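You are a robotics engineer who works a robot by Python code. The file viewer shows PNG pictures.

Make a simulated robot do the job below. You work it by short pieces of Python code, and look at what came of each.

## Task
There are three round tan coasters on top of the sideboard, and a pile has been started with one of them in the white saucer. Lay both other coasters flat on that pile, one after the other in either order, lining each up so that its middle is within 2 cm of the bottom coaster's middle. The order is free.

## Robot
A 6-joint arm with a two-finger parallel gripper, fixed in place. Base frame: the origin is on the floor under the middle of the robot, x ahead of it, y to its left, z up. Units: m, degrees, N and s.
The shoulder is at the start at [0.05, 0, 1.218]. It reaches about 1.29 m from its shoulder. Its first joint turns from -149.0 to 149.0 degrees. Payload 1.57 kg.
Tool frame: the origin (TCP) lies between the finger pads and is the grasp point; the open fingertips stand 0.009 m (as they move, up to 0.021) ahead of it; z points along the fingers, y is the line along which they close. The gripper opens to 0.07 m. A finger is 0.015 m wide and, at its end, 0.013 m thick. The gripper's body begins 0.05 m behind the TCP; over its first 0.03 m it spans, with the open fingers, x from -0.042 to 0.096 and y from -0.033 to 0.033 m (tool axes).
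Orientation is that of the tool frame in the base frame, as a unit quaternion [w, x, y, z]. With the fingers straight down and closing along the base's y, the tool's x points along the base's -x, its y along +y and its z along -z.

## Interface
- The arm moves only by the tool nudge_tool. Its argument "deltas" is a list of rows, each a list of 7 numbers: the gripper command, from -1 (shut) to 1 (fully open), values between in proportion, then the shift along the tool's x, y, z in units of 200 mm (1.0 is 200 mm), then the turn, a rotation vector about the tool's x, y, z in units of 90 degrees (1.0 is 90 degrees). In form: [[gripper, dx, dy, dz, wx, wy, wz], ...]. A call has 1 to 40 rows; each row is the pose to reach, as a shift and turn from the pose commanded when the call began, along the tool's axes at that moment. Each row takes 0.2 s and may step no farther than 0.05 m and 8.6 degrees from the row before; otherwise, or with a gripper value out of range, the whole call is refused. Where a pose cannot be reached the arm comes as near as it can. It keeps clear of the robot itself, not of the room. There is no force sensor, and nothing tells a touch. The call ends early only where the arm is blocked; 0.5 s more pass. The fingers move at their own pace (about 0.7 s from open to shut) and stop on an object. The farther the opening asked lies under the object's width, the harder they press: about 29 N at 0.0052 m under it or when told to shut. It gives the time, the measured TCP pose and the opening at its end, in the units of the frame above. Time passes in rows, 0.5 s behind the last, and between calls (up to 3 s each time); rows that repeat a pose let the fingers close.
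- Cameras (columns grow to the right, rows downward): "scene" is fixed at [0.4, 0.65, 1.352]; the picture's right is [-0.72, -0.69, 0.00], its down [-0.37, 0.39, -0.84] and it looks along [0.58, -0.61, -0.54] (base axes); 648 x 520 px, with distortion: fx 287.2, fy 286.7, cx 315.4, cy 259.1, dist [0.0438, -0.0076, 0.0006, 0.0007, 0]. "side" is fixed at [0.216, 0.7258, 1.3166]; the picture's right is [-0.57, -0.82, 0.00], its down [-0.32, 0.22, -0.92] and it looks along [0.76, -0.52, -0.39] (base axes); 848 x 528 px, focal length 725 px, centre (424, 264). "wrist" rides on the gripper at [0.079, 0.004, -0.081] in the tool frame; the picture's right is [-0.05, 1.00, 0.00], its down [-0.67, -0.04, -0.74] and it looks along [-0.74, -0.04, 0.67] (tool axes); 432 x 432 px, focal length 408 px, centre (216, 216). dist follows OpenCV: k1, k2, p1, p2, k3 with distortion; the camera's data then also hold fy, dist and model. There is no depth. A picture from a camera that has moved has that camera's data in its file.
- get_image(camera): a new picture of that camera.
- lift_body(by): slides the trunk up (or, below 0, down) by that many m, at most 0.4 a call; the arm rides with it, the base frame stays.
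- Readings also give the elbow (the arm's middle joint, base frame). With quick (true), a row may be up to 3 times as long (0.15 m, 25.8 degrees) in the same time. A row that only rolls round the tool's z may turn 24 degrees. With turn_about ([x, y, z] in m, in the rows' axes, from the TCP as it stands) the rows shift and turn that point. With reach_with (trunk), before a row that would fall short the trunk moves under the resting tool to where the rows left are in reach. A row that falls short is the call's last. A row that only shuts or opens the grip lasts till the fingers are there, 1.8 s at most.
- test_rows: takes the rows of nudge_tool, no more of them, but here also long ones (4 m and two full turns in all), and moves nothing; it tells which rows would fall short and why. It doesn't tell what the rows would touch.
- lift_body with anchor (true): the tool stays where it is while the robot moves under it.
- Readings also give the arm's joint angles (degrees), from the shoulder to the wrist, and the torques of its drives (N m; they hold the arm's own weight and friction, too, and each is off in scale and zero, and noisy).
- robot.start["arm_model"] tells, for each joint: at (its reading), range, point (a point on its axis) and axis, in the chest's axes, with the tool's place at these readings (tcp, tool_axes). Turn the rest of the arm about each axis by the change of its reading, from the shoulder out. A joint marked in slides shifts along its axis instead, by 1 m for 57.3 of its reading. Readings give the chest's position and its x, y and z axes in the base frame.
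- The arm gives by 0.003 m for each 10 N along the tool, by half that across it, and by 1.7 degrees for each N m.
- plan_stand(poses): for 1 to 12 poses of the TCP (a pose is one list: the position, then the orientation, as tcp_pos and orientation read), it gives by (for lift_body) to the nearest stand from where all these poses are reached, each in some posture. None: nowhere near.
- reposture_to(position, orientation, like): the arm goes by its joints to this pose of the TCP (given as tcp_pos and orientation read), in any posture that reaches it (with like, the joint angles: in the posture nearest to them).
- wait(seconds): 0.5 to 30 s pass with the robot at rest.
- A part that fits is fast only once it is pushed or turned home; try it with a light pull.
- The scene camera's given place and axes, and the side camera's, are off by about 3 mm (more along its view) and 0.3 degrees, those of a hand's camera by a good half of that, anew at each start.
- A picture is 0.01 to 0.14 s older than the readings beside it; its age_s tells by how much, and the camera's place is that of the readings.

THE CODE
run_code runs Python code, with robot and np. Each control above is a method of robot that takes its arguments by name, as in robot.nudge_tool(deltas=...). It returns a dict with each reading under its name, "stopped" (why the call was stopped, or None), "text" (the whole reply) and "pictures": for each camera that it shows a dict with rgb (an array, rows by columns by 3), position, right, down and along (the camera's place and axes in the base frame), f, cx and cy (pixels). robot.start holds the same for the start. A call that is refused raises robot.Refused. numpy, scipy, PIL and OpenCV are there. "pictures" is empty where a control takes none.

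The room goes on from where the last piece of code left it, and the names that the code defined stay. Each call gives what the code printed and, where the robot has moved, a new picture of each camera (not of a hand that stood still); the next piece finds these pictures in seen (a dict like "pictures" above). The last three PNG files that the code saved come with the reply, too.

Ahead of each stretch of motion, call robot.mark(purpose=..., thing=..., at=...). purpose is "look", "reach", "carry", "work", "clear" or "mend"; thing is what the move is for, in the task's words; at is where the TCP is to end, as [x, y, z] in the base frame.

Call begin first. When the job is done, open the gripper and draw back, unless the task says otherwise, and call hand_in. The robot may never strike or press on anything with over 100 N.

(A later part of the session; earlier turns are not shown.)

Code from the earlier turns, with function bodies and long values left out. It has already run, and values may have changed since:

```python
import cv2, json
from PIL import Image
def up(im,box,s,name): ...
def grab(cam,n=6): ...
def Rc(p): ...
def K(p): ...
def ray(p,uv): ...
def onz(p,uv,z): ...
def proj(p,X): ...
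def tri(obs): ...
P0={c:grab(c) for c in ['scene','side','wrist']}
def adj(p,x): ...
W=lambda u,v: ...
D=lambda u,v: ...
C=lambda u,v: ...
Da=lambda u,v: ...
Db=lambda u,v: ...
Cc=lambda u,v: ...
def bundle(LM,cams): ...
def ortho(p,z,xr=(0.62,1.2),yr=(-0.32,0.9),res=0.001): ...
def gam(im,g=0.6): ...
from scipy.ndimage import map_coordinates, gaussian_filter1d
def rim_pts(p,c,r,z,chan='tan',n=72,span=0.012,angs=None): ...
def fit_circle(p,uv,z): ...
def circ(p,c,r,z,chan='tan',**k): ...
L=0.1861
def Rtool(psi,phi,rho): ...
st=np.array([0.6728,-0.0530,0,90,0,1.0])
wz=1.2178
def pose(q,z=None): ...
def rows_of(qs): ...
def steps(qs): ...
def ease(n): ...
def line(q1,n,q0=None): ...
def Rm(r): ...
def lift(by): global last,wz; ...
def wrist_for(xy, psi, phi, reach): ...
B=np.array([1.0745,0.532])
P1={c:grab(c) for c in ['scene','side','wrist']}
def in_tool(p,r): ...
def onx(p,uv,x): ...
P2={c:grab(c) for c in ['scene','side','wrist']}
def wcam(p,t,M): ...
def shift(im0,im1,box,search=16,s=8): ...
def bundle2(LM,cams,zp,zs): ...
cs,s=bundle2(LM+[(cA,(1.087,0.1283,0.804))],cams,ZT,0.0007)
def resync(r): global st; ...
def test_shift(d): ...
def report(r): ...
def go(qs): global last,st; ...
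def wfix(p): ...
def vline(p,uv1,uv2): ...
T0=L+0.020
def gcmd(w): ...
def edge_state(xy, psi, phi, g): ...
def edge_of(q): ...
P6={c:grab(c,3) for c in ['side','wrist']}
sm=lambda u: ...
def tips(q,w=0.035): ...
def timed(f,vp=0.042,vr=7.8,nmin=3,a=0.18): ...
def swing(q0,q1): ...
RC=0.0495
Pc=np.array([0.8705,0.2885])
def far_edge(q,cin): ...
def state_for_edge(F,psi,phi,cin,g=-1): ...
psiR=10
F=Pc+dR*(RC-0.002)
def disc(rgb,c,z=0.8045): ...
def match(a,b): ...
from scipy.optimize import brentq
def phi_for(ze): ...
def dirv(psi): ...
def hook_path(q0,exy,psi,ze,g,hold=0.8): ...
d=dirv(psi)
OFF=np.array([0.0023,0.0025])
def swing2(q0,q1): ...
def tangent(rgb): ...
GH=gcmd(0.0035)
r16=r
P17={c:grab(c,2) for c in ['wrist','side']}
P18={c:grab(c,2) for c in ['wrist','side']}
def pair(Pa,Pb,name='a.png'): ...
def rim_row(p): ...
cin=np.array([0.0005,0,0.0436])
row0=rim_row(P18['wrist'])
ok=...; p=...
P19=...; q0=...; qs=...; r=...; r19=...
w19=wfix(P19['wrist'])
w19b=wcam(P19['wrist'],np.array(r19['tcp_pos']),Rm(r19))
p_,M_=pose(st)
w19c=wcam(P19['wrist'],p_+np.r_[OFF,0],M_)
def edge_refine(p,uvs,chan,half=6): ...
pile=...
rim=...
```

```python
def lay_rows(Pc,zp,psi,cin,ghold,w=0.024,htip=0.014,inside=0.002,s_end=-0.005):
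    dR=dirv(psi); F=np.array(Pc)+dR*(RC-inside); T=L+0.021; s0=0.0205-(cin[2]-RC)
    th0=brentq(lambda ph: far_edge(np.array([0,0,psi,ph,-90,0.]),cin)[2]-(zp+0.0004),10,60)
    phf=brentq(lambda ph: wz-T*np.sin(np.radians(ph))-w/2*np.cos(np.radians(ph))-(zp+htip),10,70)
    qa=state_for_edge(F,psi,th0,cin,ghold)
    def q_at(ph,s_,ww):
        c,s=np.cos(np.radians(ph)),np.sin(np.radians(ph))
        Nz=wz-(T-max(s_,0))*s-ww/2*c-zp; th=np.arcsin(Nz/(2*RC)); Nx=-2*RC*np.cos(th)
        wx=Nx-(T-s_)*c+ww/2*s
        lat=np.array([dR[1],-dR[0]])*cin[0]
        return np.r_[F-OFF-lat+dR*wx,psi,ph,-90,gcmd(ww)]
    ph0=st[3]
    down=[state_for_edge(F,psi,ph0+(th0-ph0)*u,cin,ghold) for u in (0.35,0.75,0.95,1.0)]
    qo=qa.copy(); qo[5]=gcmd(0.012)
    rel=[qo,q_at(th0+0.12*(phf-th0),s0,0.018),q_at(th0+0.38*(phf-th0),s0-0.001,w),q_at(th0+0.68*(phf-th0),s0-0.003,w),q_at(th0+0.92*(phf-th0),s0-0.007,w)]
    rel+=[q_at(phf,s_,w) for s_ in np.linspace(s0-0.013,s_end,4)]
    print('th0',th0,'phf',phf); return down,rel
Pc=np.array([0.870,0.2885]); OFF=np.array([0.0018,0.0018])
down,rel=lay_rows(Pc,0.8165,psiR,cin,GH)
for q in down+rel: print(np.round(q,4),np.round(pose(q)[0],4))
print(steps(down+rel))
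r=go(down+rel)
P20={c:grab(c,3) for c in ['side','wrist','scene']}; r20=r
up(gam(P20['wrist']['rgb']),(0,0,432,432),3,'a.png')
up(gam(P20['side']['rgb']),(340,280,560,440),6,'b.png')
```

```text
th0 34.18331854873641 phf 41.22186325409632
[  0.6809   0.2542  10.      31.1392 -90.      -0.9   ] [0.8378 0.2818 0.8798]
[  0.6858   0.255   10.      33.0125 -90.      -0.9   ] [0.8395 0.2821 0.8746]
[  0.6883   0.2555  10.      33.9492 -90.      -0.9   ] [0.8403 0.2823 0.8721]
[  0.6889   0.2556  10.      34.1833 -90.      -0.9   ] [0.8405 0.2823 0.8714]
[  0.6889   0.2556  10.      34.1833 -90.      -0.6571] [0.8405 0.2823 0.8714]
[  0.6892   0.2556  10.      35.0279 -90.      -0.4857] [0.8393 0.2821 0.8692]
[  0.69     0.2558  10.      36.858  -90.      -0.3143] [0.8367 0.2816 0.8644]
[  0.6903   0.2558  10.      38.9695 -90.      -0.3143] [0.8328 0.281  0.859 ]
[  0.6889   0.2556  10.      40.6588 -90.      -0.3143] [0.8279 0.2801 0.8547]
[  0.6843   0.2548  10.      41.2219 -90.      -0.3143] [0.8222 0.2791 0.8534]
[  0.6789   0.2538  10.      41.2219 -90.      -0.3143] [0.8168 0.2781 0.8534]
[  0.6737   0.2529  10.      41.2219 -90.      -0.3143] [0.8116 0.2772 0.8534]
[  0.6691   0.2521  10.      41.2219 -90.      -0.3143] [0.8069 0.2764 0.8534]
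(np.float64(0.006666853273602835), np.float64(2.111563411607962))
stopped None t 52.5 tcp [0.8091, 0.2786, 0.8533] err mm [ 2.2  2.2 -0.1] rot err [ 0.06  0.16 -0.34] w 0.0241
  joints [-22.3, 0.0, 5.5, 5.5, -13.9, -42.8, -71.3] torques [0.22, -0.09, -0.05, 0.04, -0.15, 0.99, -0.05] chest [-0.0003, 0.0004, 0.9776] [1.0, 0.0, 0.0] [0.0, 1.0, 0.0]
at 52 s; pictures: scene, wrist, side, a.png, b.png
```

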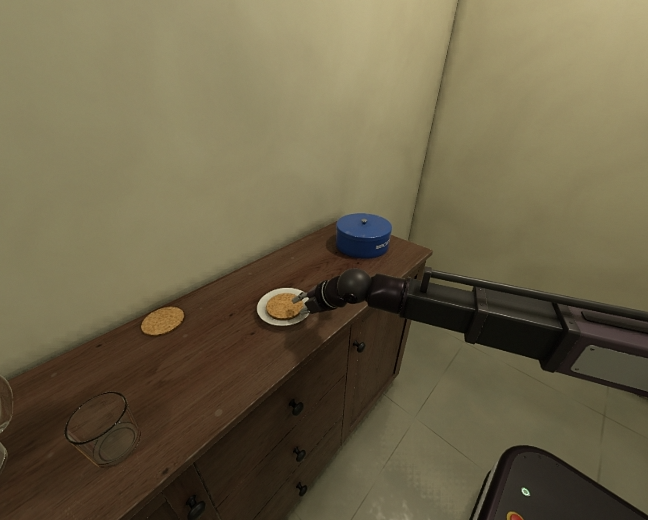

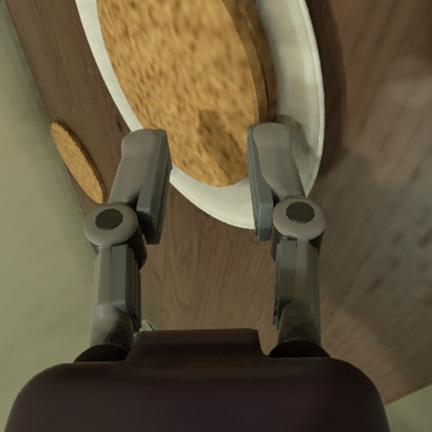

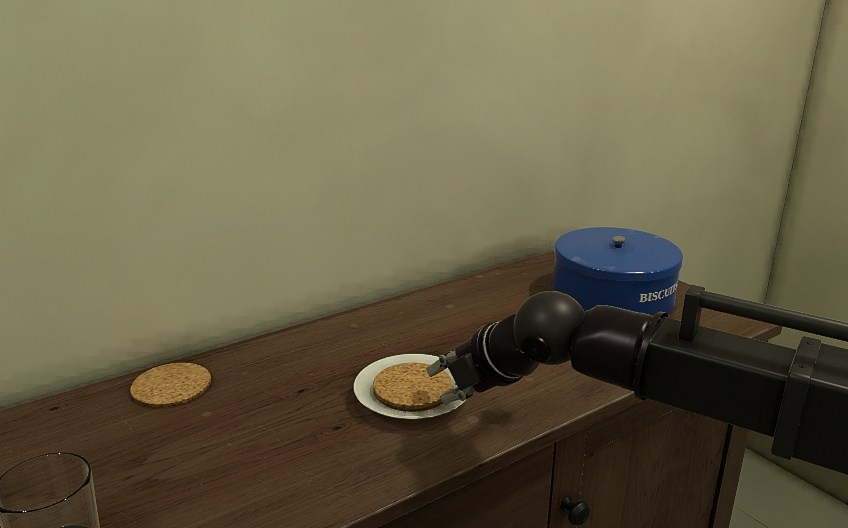

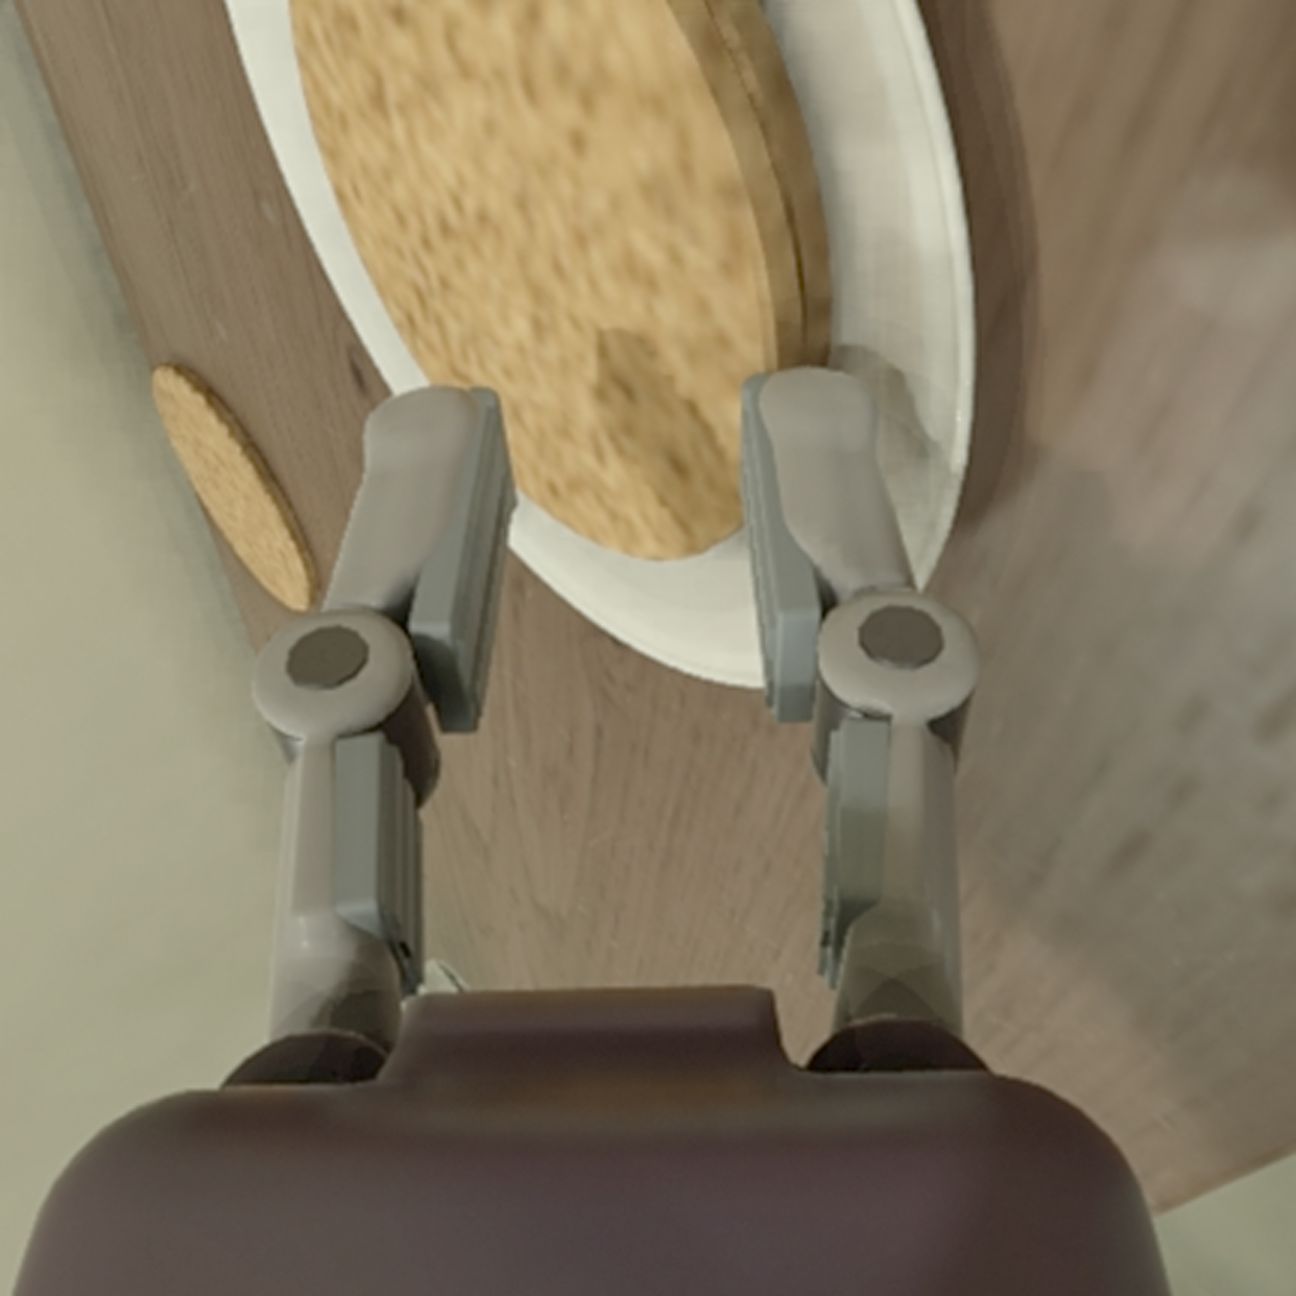

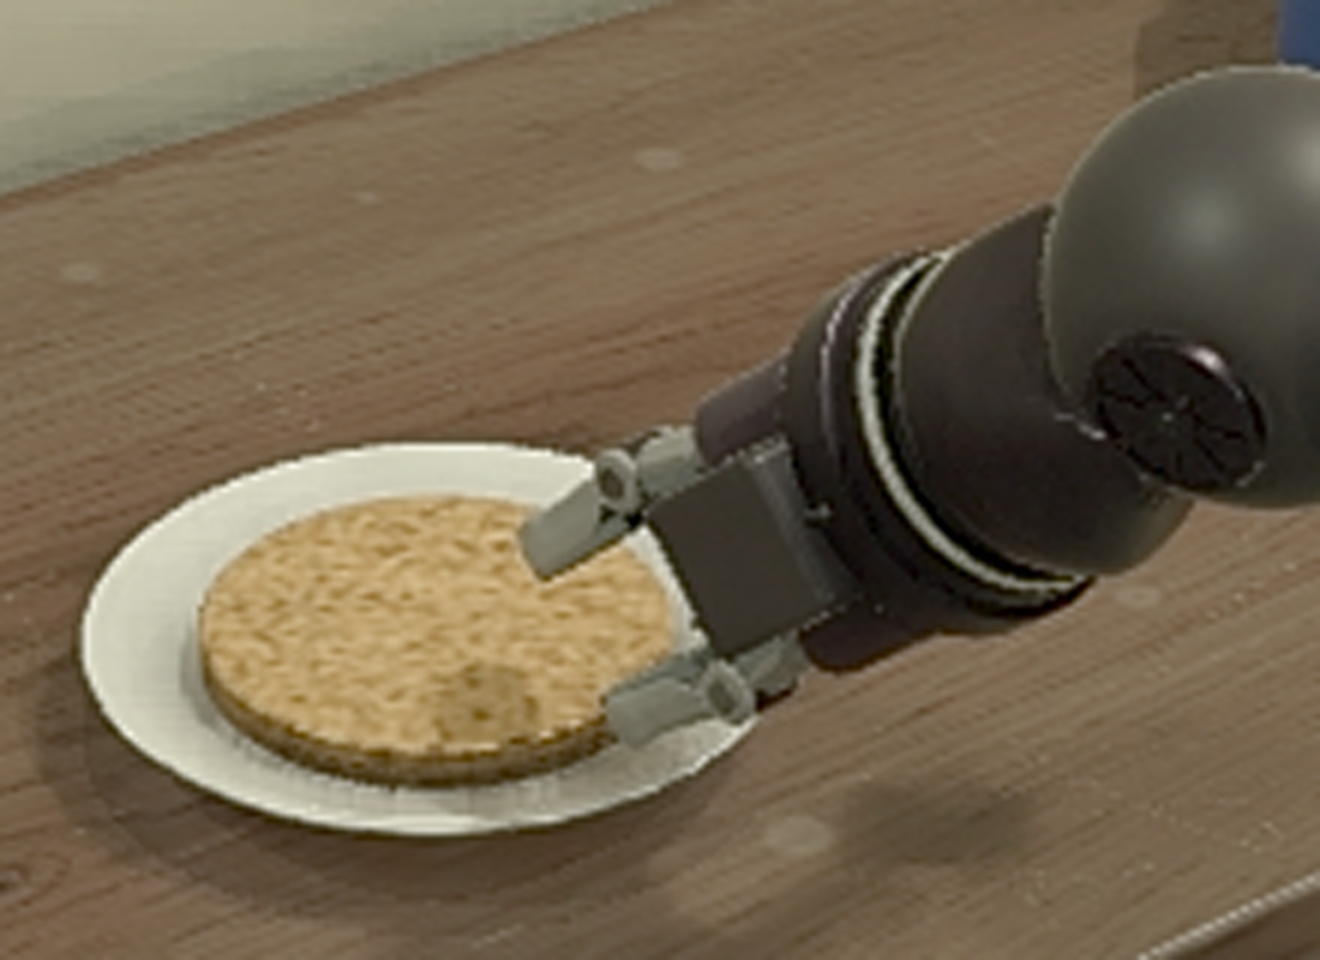

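```python
print('pile top now',circ(dict(cs['side'],rgb=P20['side']['rgb']),Pc,0.049,0.822,angs=np.radians(np.arange(-70,130,4))))
def wallview(p,x,yr,zr,res=0.0005):
    ys=np.arange(yr[1],yr[0],-res); zs=np.arange(zr[1],zr[0],-res); Y,Z=np.meshgrid(ys,zs)
    uv=proj(p,np.c_[np.full(Y.size,x),Y.ravel(),Z.ravel()])-0.5
    im=cv2.remap(p['rgb'],uv[:,0].reshape(Y.shape).astype(np.float32),uv[:,1].reshape(Y.shape).astype(np.float32),cv2.INTER_CUBIC).astype(float).mean(2)
    m=np.median(im[im>60]); return np.clip((im/m-1)*500+140,0,255).astype(np.uint8)
tiles=[]
for P,yr,zr in ((P1,(0.08,0.28),(0.92,1.12)),(P2,(0.08,0.28),(0.78,0.98)),(P6,(0.08,0.28),(0.78,0.98))):
    tiles.append(np.vstack([wallview(wfix(P['wrist']),1.15,yr,zr)[:400,:400],wallview(dict(cs['side'],rgb=P['side']['rgb']),1.15,yr,zr)[:400,:400]]))
im=np.hstack(tiles); im[::100,:]=255; im[:,::100]=255
Image.fromarray(im).save('a.png')
```

```text
pile top now (array([0.8685, 0.2942, 0.0447]), np.float64(0.0007))
at 52 s; pictures: a.png
```

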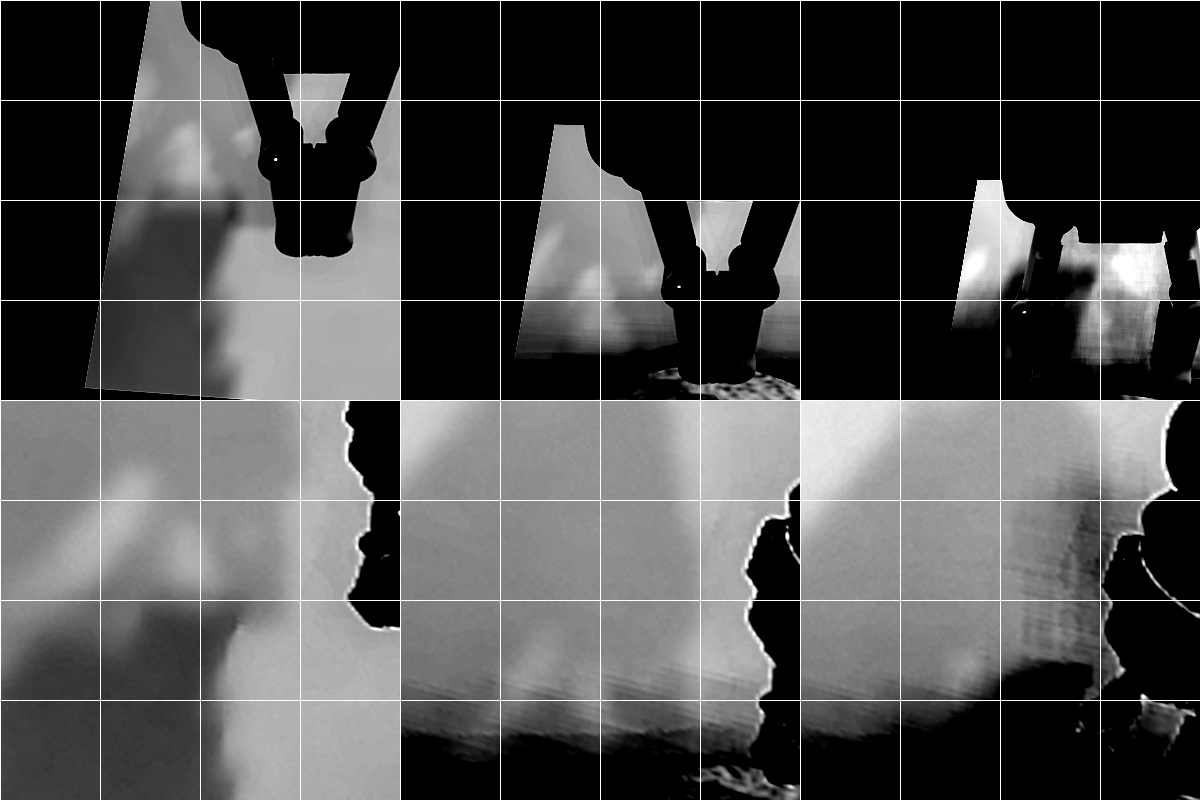

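```python
cB=circ(dict(cs['side'],rgb=P20['side']['rgb']),B,0.05,0.8045)[0][:2]; print(cB)
psi=8; d=dirv(psi); g=gcmd(0.035); OFFH=np.array([0.0015,0.0022])
exy=cB-OFFH+d*(0.0463+0.005); ze=0.8018; phH=phi_for(ze)
q0=st.copy(); e0=edge_of(q0)
from scipy.interpolate import PchipInterpolator as PI
fph=PI([0,0.16,0.32,0.6,0.85,1],[q0[3],31,28,34,46,phH])
fxy=PI([0,0.1,0.25,0.55,0.8,0.92,1],[0,0.035,0.19,0.68,0.96,1.0,1.0])
fro=PI([0,0.15,0.45,0.8,1],[-90,-88,-48,-2,0])
def f(u):
    q=q0.copy(); q[3]=fph(u); q[4]=fro(u); q[2]=q0[2]+(psi-q0[2])*u; q[5]=q0[5] if u<0.3 else g
    tgt=e0[:2]+(exy-e0[:2])*fxy(u); q[:2]=0; q[:2]=tgt-edge_of(q)[:2]; return q
qs=timed(f)
for q in qs:
    p,M=pose(q); w_=(q[5]+1)*0.035; tp=tips(q,w_); lo=tp[np.argmin(tp[:,2])]; cam=p+M@[0.1,0,-0.082]
    print(np.round(q,3),np.round(edge_of(q),4),'low',np.round(lo,4),round(np.linalg.norm(lo[:2]-Pc),3),'cam',np.round(cam[2],3),round(np.linalg.norm(cam[:2]-Pc),3),'r',round(np.hypot(q[0]-.05,q[1]),4),'xmax',round(tp[:,0].max(),4))
tr=robot.test_rows(deltas=rows_of(qs))['text']; print(steps(qs),tr)
```

```text
[1.0739 0.5328]
[  0.667   0.252   9.972  40.026 -89.977  -0.314] [0.8236 0.2721 0.8434] low [0.8091 0.2696 0.8244] 0.064 cam 0.909 0.162 r 0.6664 xmax 0.8395
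[  0.663   0.255   9.882  36.461 -89.631  -0.314] [0.8277 0.2758 0.8535] low [0.8144 0.2736 0.8336] 0.058 cam 0.914 0.16 r 0.664 xmax 0.8426
[  0.67    0.269   9.7    31.327 -88.005  -0.314] [0.8448 0.2909 0.8686] low [0.8332 0.2898 0.8476] 0.037 cam 0.919 0.142 r 0.6758 xmax 0.8581
[  0.695   0.294   9.535  29.085 -81.819  -0.314] [0.8735 0.3163 0.8749] low [0.8624 0.3179 0.8536] 0.03 cam 0.913 0.109 r 0.7089 xmax 0.8863
[  0.716   0.313   9.426  28.172 -74.176  -0.314] [0.8952 0.3356 0.8769] low [0.8843 0.3405 0.8561] 0.054 cam 0.903 0.083 r 0.7357 xmax 0.9079
[  0.738   0.333   9.332  28.024 -66.469   0.   ] [0.9176 0.3555 0.8765] low [0.9041 0.3652 0.8522] 0.084 cam 0.892 0.056 r 0.7647 xmax 0.9335
[  0.763   0.354   9.241  28.401 -58.767   0.   ] [0.9415 0.3767 0.8746] low [0.9281 0.39   0.8519] 0.117 cam 0.881 0.028 r 0.7965 xmax 0.9583
[  0.791   0.377   9.144  29.222 -51.104   0.   ] [0.9677 0.3999 0.8713] low [0.9546 0.4166 0.8507] 0.153 cam 0.87 0.023 r 0.832 xmax 0.9853
[  0.823   0.403   9.037  30.514 -43.512   0.   ] [0.996  0.425  0.8667] low [0.9833 0.4447 0.8487] 0.193 cam 0.861 0.057 r 0.8712 xmax 1.0142
[  0.848   0.423   8.941  31.87  -35.927   0.   ] [1.0185 0.445  0.862 ] low [1.0066 0.4673 0.8468] 0.225 cam 0.852 0.089 r 0.9031 xmax 1.0371
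[  0.87    0.439   8.851  33.229 -28.34    0.   ] [1.0369 0.4613 0.8575] low [1.0262 0.4859 0.8453] 0.252 cam 0.845 0.118 r 0.9297 xmax 1.0554
[  0.891   0.455   8.76   34.641 -20.766   0.   ] [1.0555 0.4778 0.8531] low [1.0463 0.5043 0.8439] 0.279 cam 0.84 0.149 r 0.9567 xmax 1.0735
[  0.915   0.472   8.662  36.559 -13.312   0.   ] [1.0748 0.4949 0.8474] low [1.0673 0.5228 0.8413] 0.306 cam 0.836 0.181 r 0.9857 xmax 1.092
[ 0.942  0.491  8.542 39.399 -6.181  0.   ] [1.0951 0.5129 0.8394] low [1.0895 0.5417 0.8363] 0.335 cam 0.833 0.214 r 1.0182 xmax 1.1113
[ 0.977  0.511  8.337 44.961 -1.484  0.   ] [1.1157 0.5311 0.8251] low [1.1116 0.5603 0.8238] 0.364 cam 0.832 0.246 r 1.0581 xmax 1.1316
[ 1.     0.52   8.141 50.786 -0.295  0.   ] [1.1232 0.5378 0.8116] low [1.1195 0.567  0.8107] 0.374 cam 0.832 0.258 r 1.083 xmax 1.1396
[ 1.01   0.522  8.035 54.356 -0.019  0.   ] [1.1232 0.5378 0.8041] low [1.1196 0.5671 0.8033] 0.374 cam 0.833 0.26 r 1.0929 xmax 1.1399
[ 1.014  0.522  8.    55.552 -0.     0.   ] [1.1232 0.5378 0.8018] low [1.1278 0.5086 0.801 ] 0.339 cam 0.834 0.26 r 1.0963 xmax 1.1401
(np.float64(0.03884279706710924), np.float64(7.75507343990883)) every row is in reach
at 52 s; pictures: scene, wrist, side
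```

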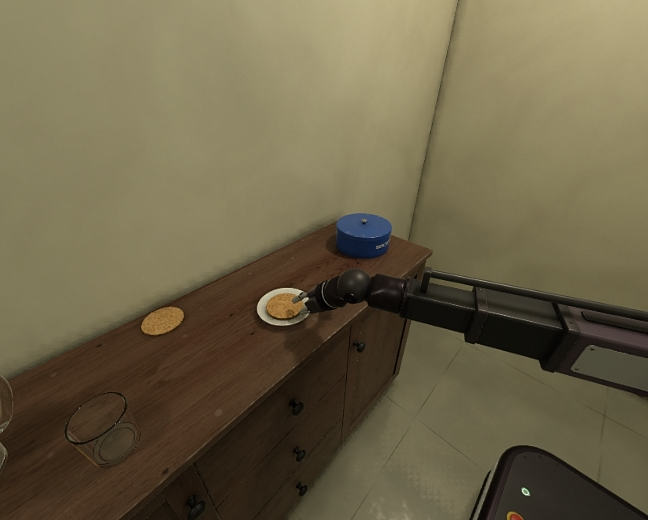

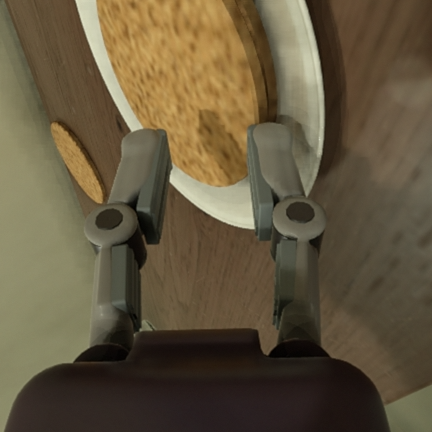

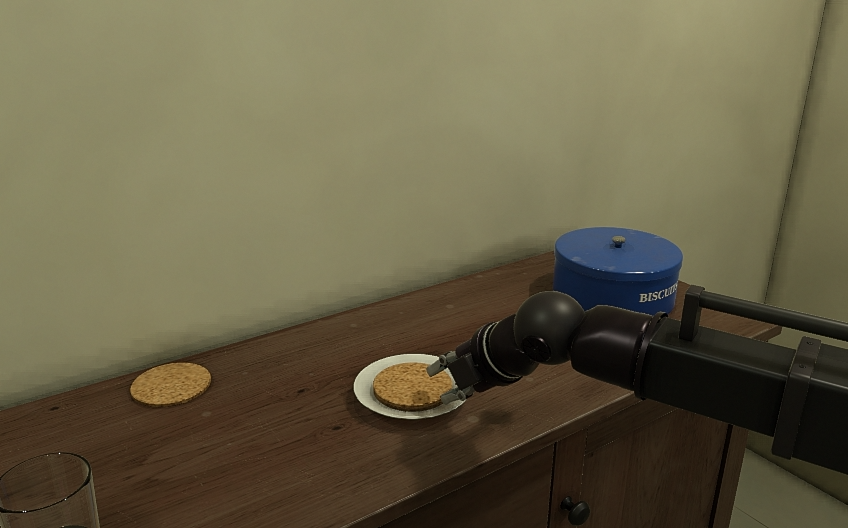

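```python
qs=timed(f,a=0.24)
robot.mark(purpose='reach',thing='left-hand coaster',at=[float(v) for v in pose(qs[-1])[0]])
r=go(qs)
P21={c:grab(c,3) for c in ['side','wrist','scene']}; r21=r
up(gam(P21['wrist']['rgb']),(0,0,432,300),3,'a.png')
up(gam(P21['side']['rgb']),(90,300,490,440),3,'b.png')
print('pile',circ(dict(cs['side'],rgb=P21['side']['rgb']),Pc,0.049,0.822))
```

```text
stopped None t 56.7 tcp [1.1221, 0.5379, 0.8225] err mm [ 4.   0.9 -0. ] rot err [-0.24  0.03 -0.27] w 0.0353
  joints [-28.5, 0.0, 17.8, 17.8, -13.7, -58.2, 24.5] torques [-0.45, -0.07, -0.46, -0.16, -0.25, 0.61, -0.02] chest [-0.0002, 0.0005, 0.9778] [1.0, 0.0, -0.0001] [0.0, 1.0, -0.0001]
pile (array([0.8683, 0.2892, 0.049 ]), np.float64(0.0007))
at 57 s; pictures: scene, wrist, side, a.png, b.png
```

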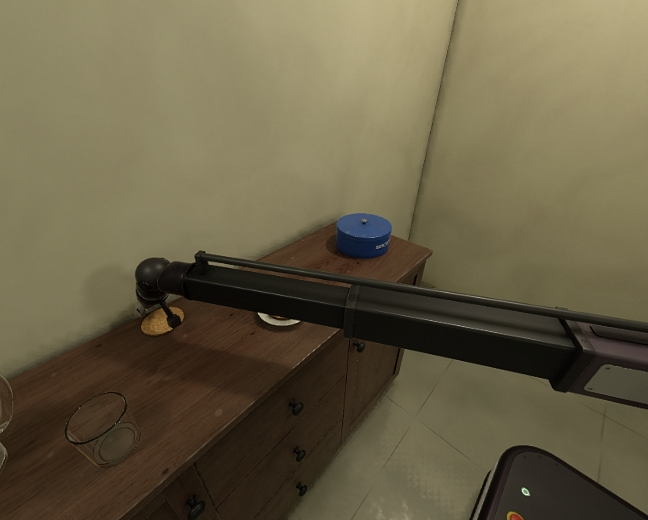

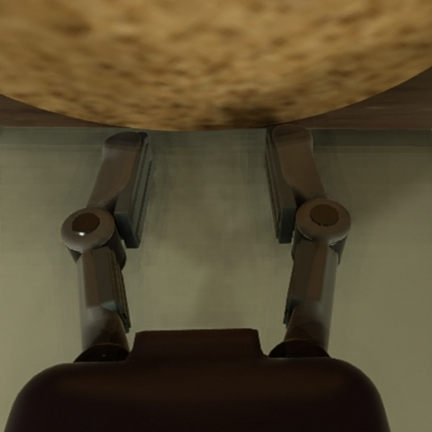

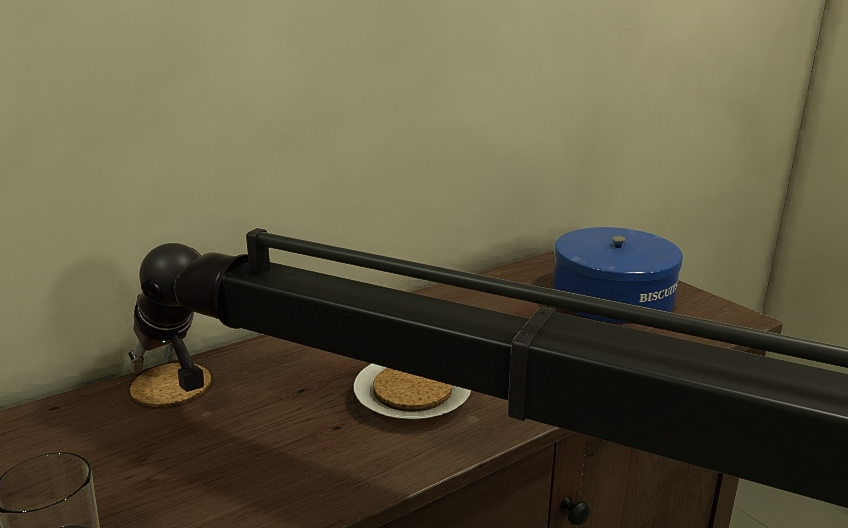

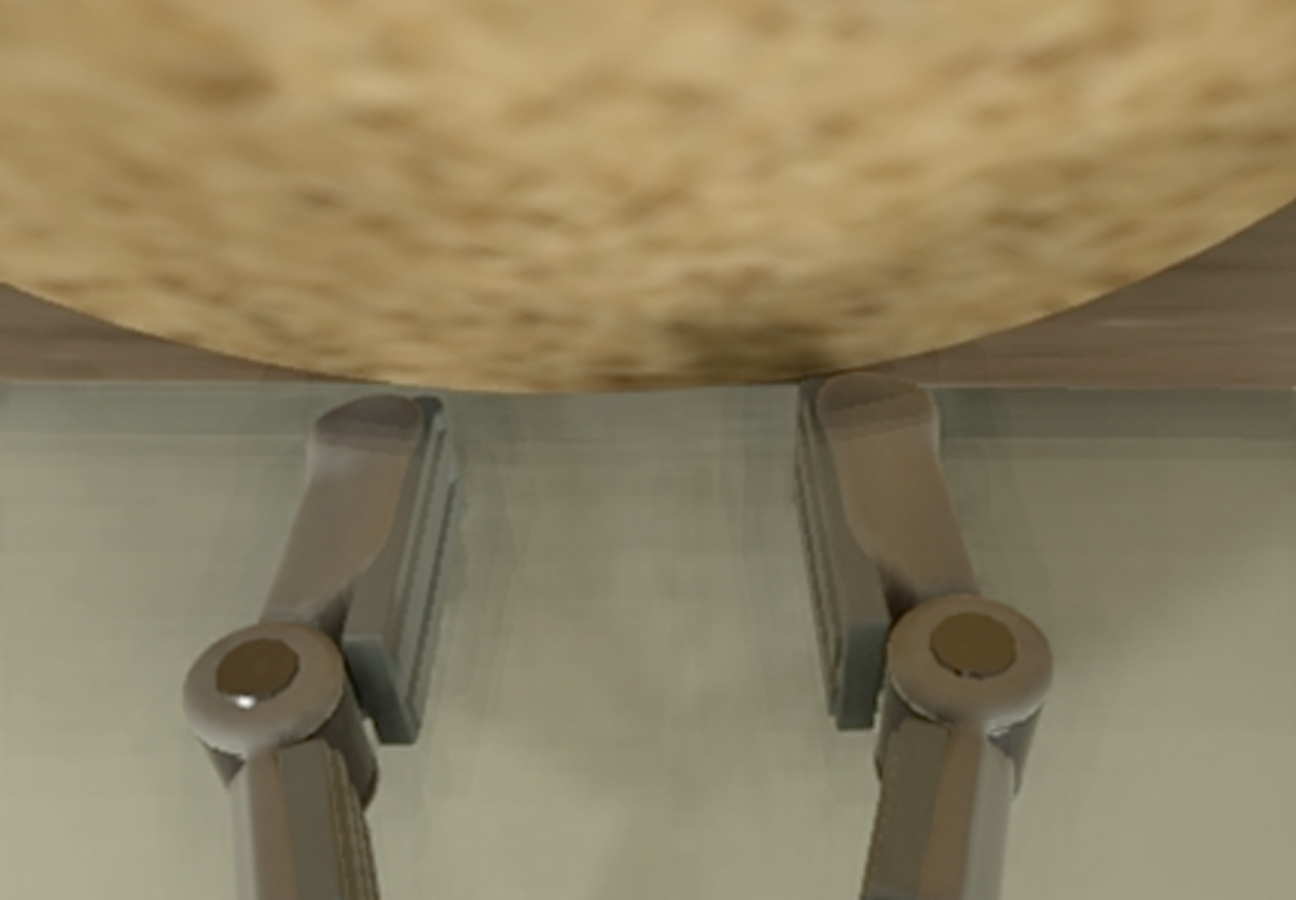

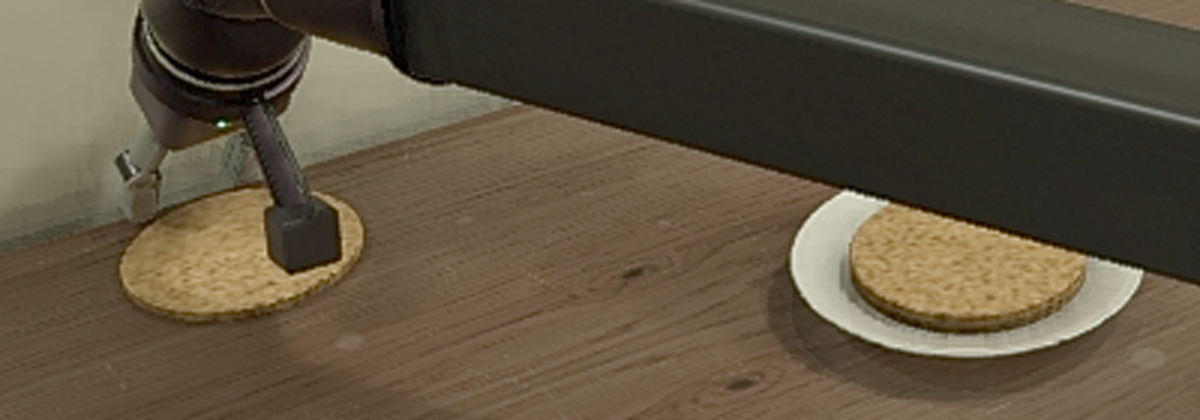

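```python
qa=st.copy(); qa[:2]-=d*0.005; qb=st.copy(); qb[:2]-=d*0.3477
qs=[qa]+line(qb,18,qa); print(steps(qs))
robot.mark(purpose='work',thing='left-hand coaster',at=[float(v) for v in pose(qb)[0]])
r=go(qs)
P22={c:grab(c,4) for c in ['side','wrist','scene']}; r22=r
print('scene',circ(dict(cs['scene'],rgb=P22['scene']['rgb']),(0.7355,0.486),0.05,0.8045))
w22=wfix(P22['wrist']); uv=rim_pts(w22,(0.7355,0.486),0.049,0.8045,angs=np.radians(np.arange(-35,55,3)),span=0.008); print('wrist',fit_circle(w22,uv,0.8045))
up(gam(P22['wrist']['rgb']),(0,0,432,300),3,'a.png')
up(gam(P22['scene']['rgb']),(170,290,370,470),6,'b.png')
```

```text
(np.float64(0.025385185185185236), np.float64(0.0))
stopped None t 60.8 tcp [0.7763, 0.4912, 0.8236] err mm [2.5 2.5 1.1] rot err [-0.24  0.03 -0.27] w 0.0353
  joints [-37.5, 0.0, 8.7, 8.7, -18.9, -60.6, 34.6] torques [-0.01, -0.08, 0.45, 0.55, -0.32, 0.53, 0.02] chest [-0.0004, 0.0005, 0.9778] [1.0, 0.0, 0.0001] [0.0, 1.0, -0.0001]
scene (array([0.7343, 0.4854, 0.0496]), np.float64(0.0011))
wrist (array([0.7364, 0.4846, 0.048 ]), np.float64(0.000140191826300224))
at 61 s; pictures: scene, wrist, side, a.png, b.png
```

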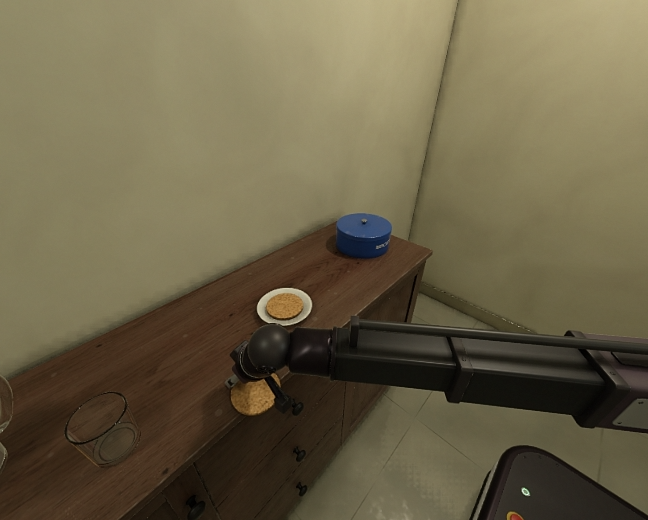

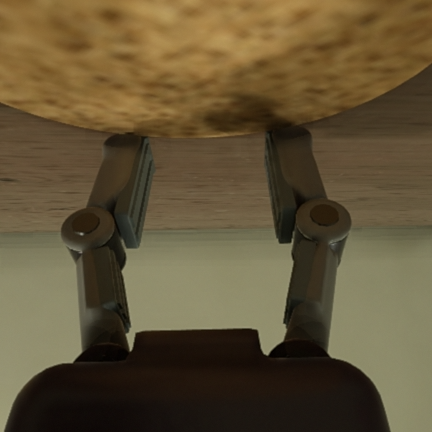

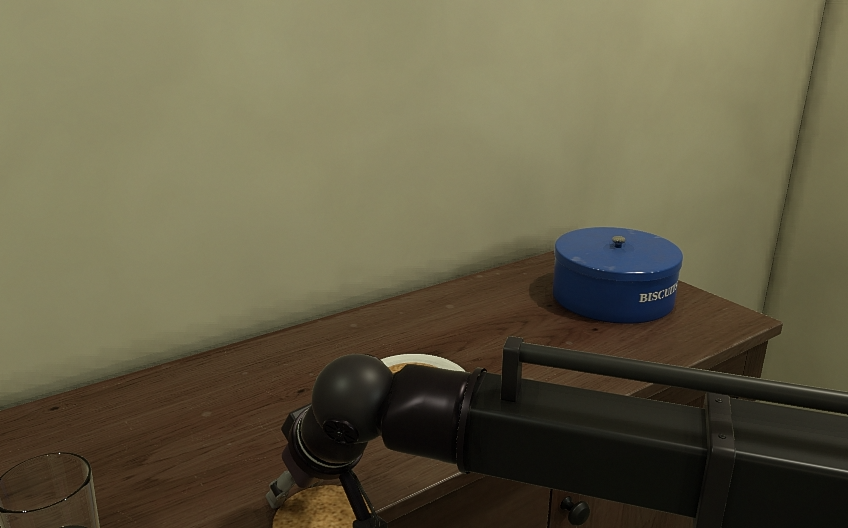

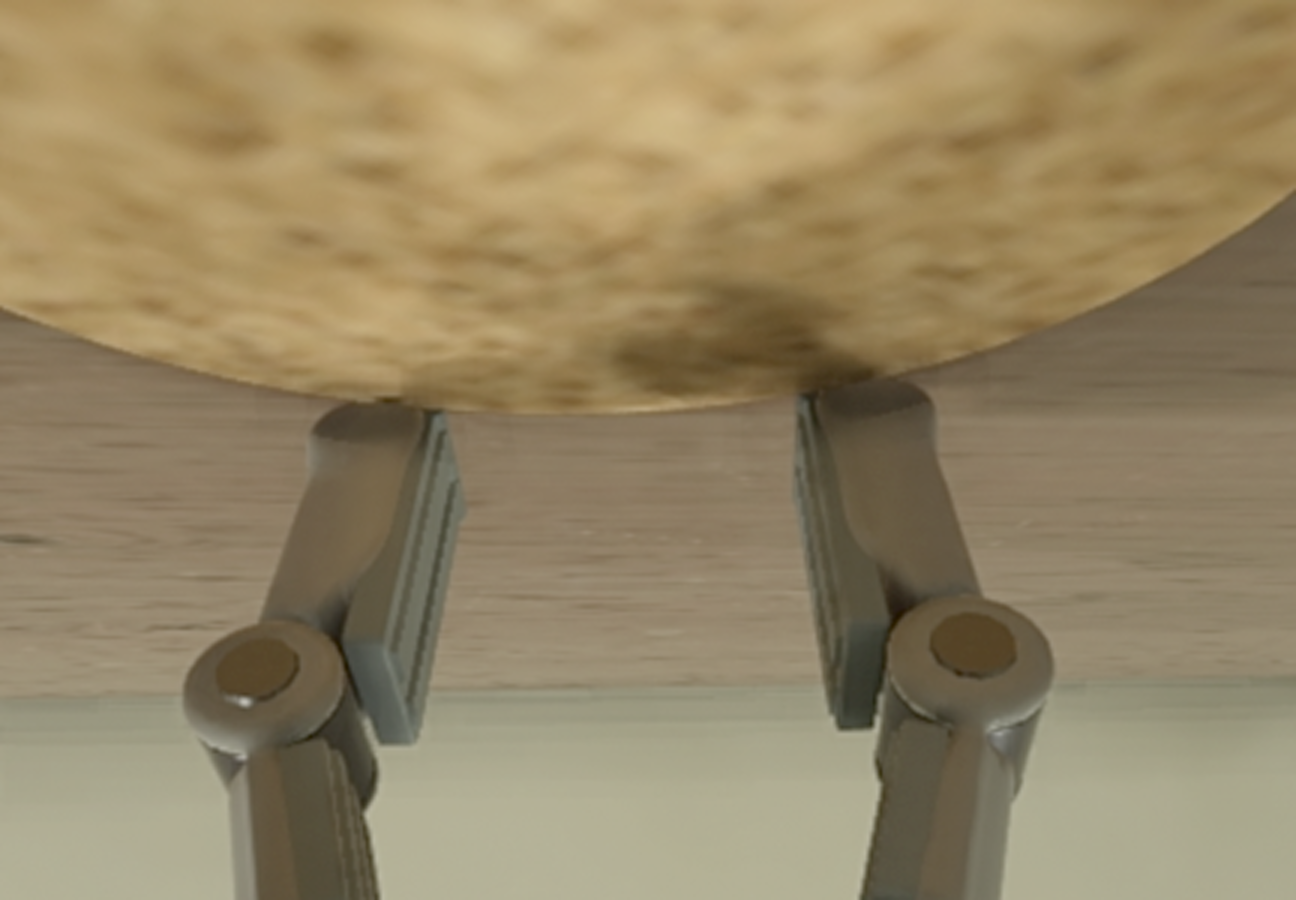

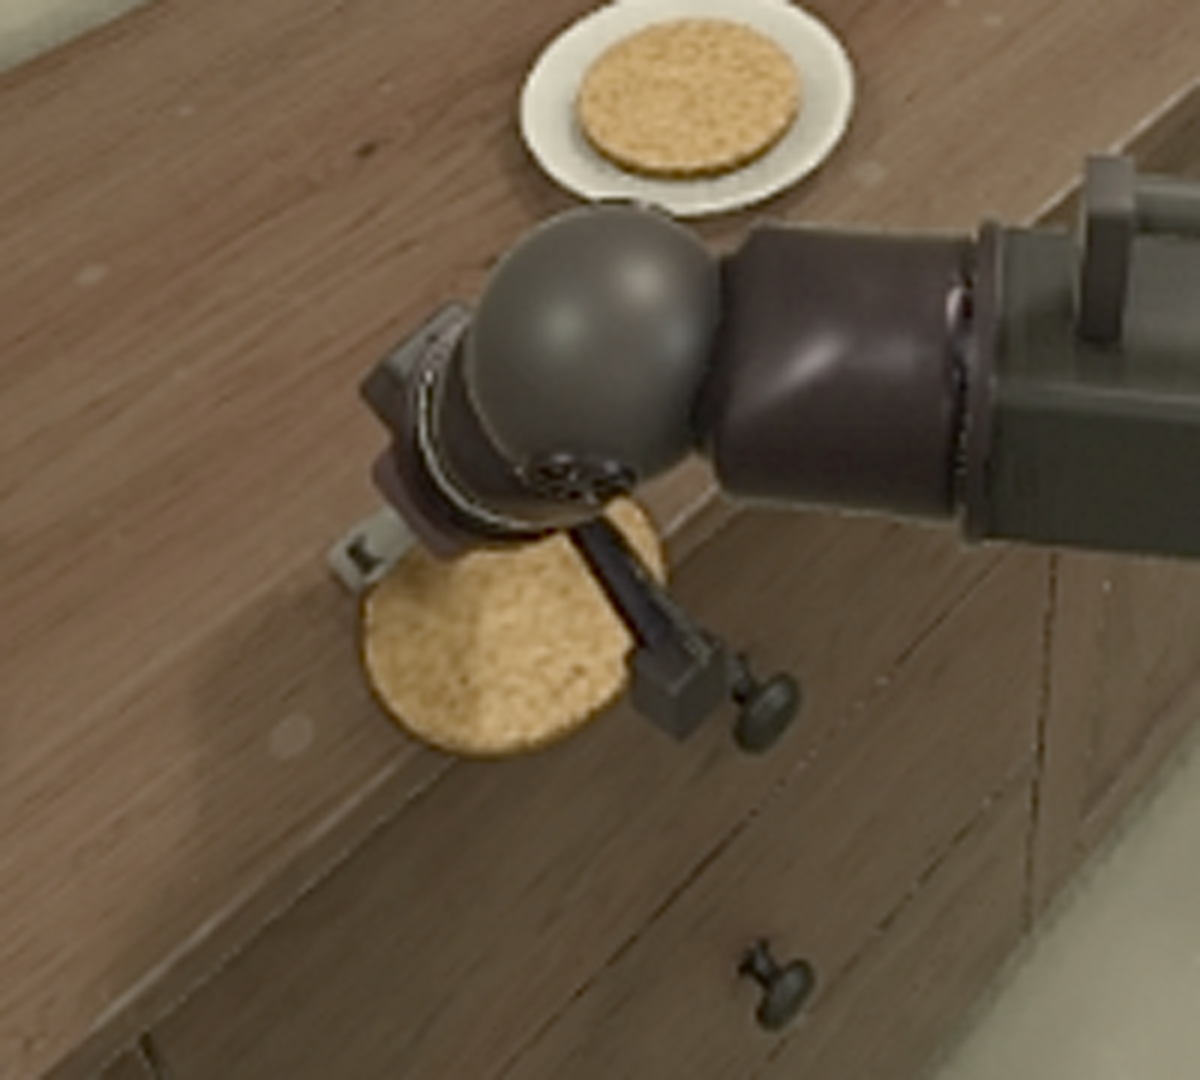

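```python
cB=np.array([0.7347,0.4852]); OFFB=np.array([0.003,0.0026]); psi=0; d=dirv(psi)
qpre=np.r_[cB-OFFB-d*(0.0495+0.012+T0),psi,0,-90,g]
qs=timed(swing2(st.copy(),qpre)); print([np.round(edge_of(q),4) for q in qs[:4]])
tr=robot.test_rows(deltas=rows_of(qs))['text']; print(len(qs),steps(qs),tr)
robot.mark(purpose='reach',thing='left-hand coaster',at=[float(v) for v in np.r_[cB-d*0.043,0.803]])
if tr.startswith('every'):
    r=go(qs)
    p=grab('scene',4); cc=circ(dict(cs['scene'],rgb=p['rgb']),cB,0.05,0.8045); print(cc); P23={'scene':p}
    tipd=np.linalg.norm(cc[0][:2]-(np.array(r['tcp_pos'])+Rm(r)@[0,0,0.021])[:2]); print(tipd)
    if tipd>0.056 and not r['stopped']:
        r=lift(0.8027-wz)
        P24={c:grab(c,3) for c in ['scene','wrist']}; r24=r
        up(gam(P24['wrist']['rgb']),(0,0,432,432),3,'a.png')
        up(gam(P24['scene']['rgb']),(200,340,380,500),6,'b.png')
        print(circ(dict(cs['scene'],rgb=P24['scene']['rgb']),cB,0.05,0.8045))
```

```text
[array([0.7797, 0.4895, 0.8042]), array([0.7814, 0.4897, 0.8114]), array([0.7822, 0.4899, 0.8209]), array([0.7817, 0.4898, 0.83  ])]
17 (np.float64(0.021050574138254133), np.float64(7.530099426907751)) every row is in reach
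stopped None t 64.6 tcp [0.6516, 0.4852, 0.9768] err mm [1.4 2.6 0.8] rot err [-0.06  0.17 -0.4 ] w 0.0353
  joints [-49.4, 0.0, 4.6, 4.6, -89.9, -49.8, -0.2] torques [0.2, -0.08, 0.21, 0.31, -1.13, -0.04, 0.03] chest [-0.0005, 0.0005, 0.9778] [1.0, 0.0, 0.0002] [0.0, 1.0, -0.0001]
(array([0.7347, 0.485 , 0.05  ]), np.float64(0.0005))
0.06208712870711689
stopped None t 66.9 tcp [0.6524, 0.4841, 0.8026] err mm [ 2.2  1.5 -0.1] rot err [-0.    0.11 -0.34] w 0.0353
  joints [-49.4, 0.0, 4.6, 4.6, -90.0, -49.8, -0.1] torques [-0.47, -0.1, -0.22, -0.1, -0.99, -0.03, -0.04] chest [0.0008, 0.0001, 0.803] [1.0, 0.0, 0.0001] [0.0, 1.0, -0.0001]
(array([0.735 , 0.4848, 0.0499]), np.float64(0.0003))
at 67 s; pictures: scene, wrist, side, a.png, b.png
```

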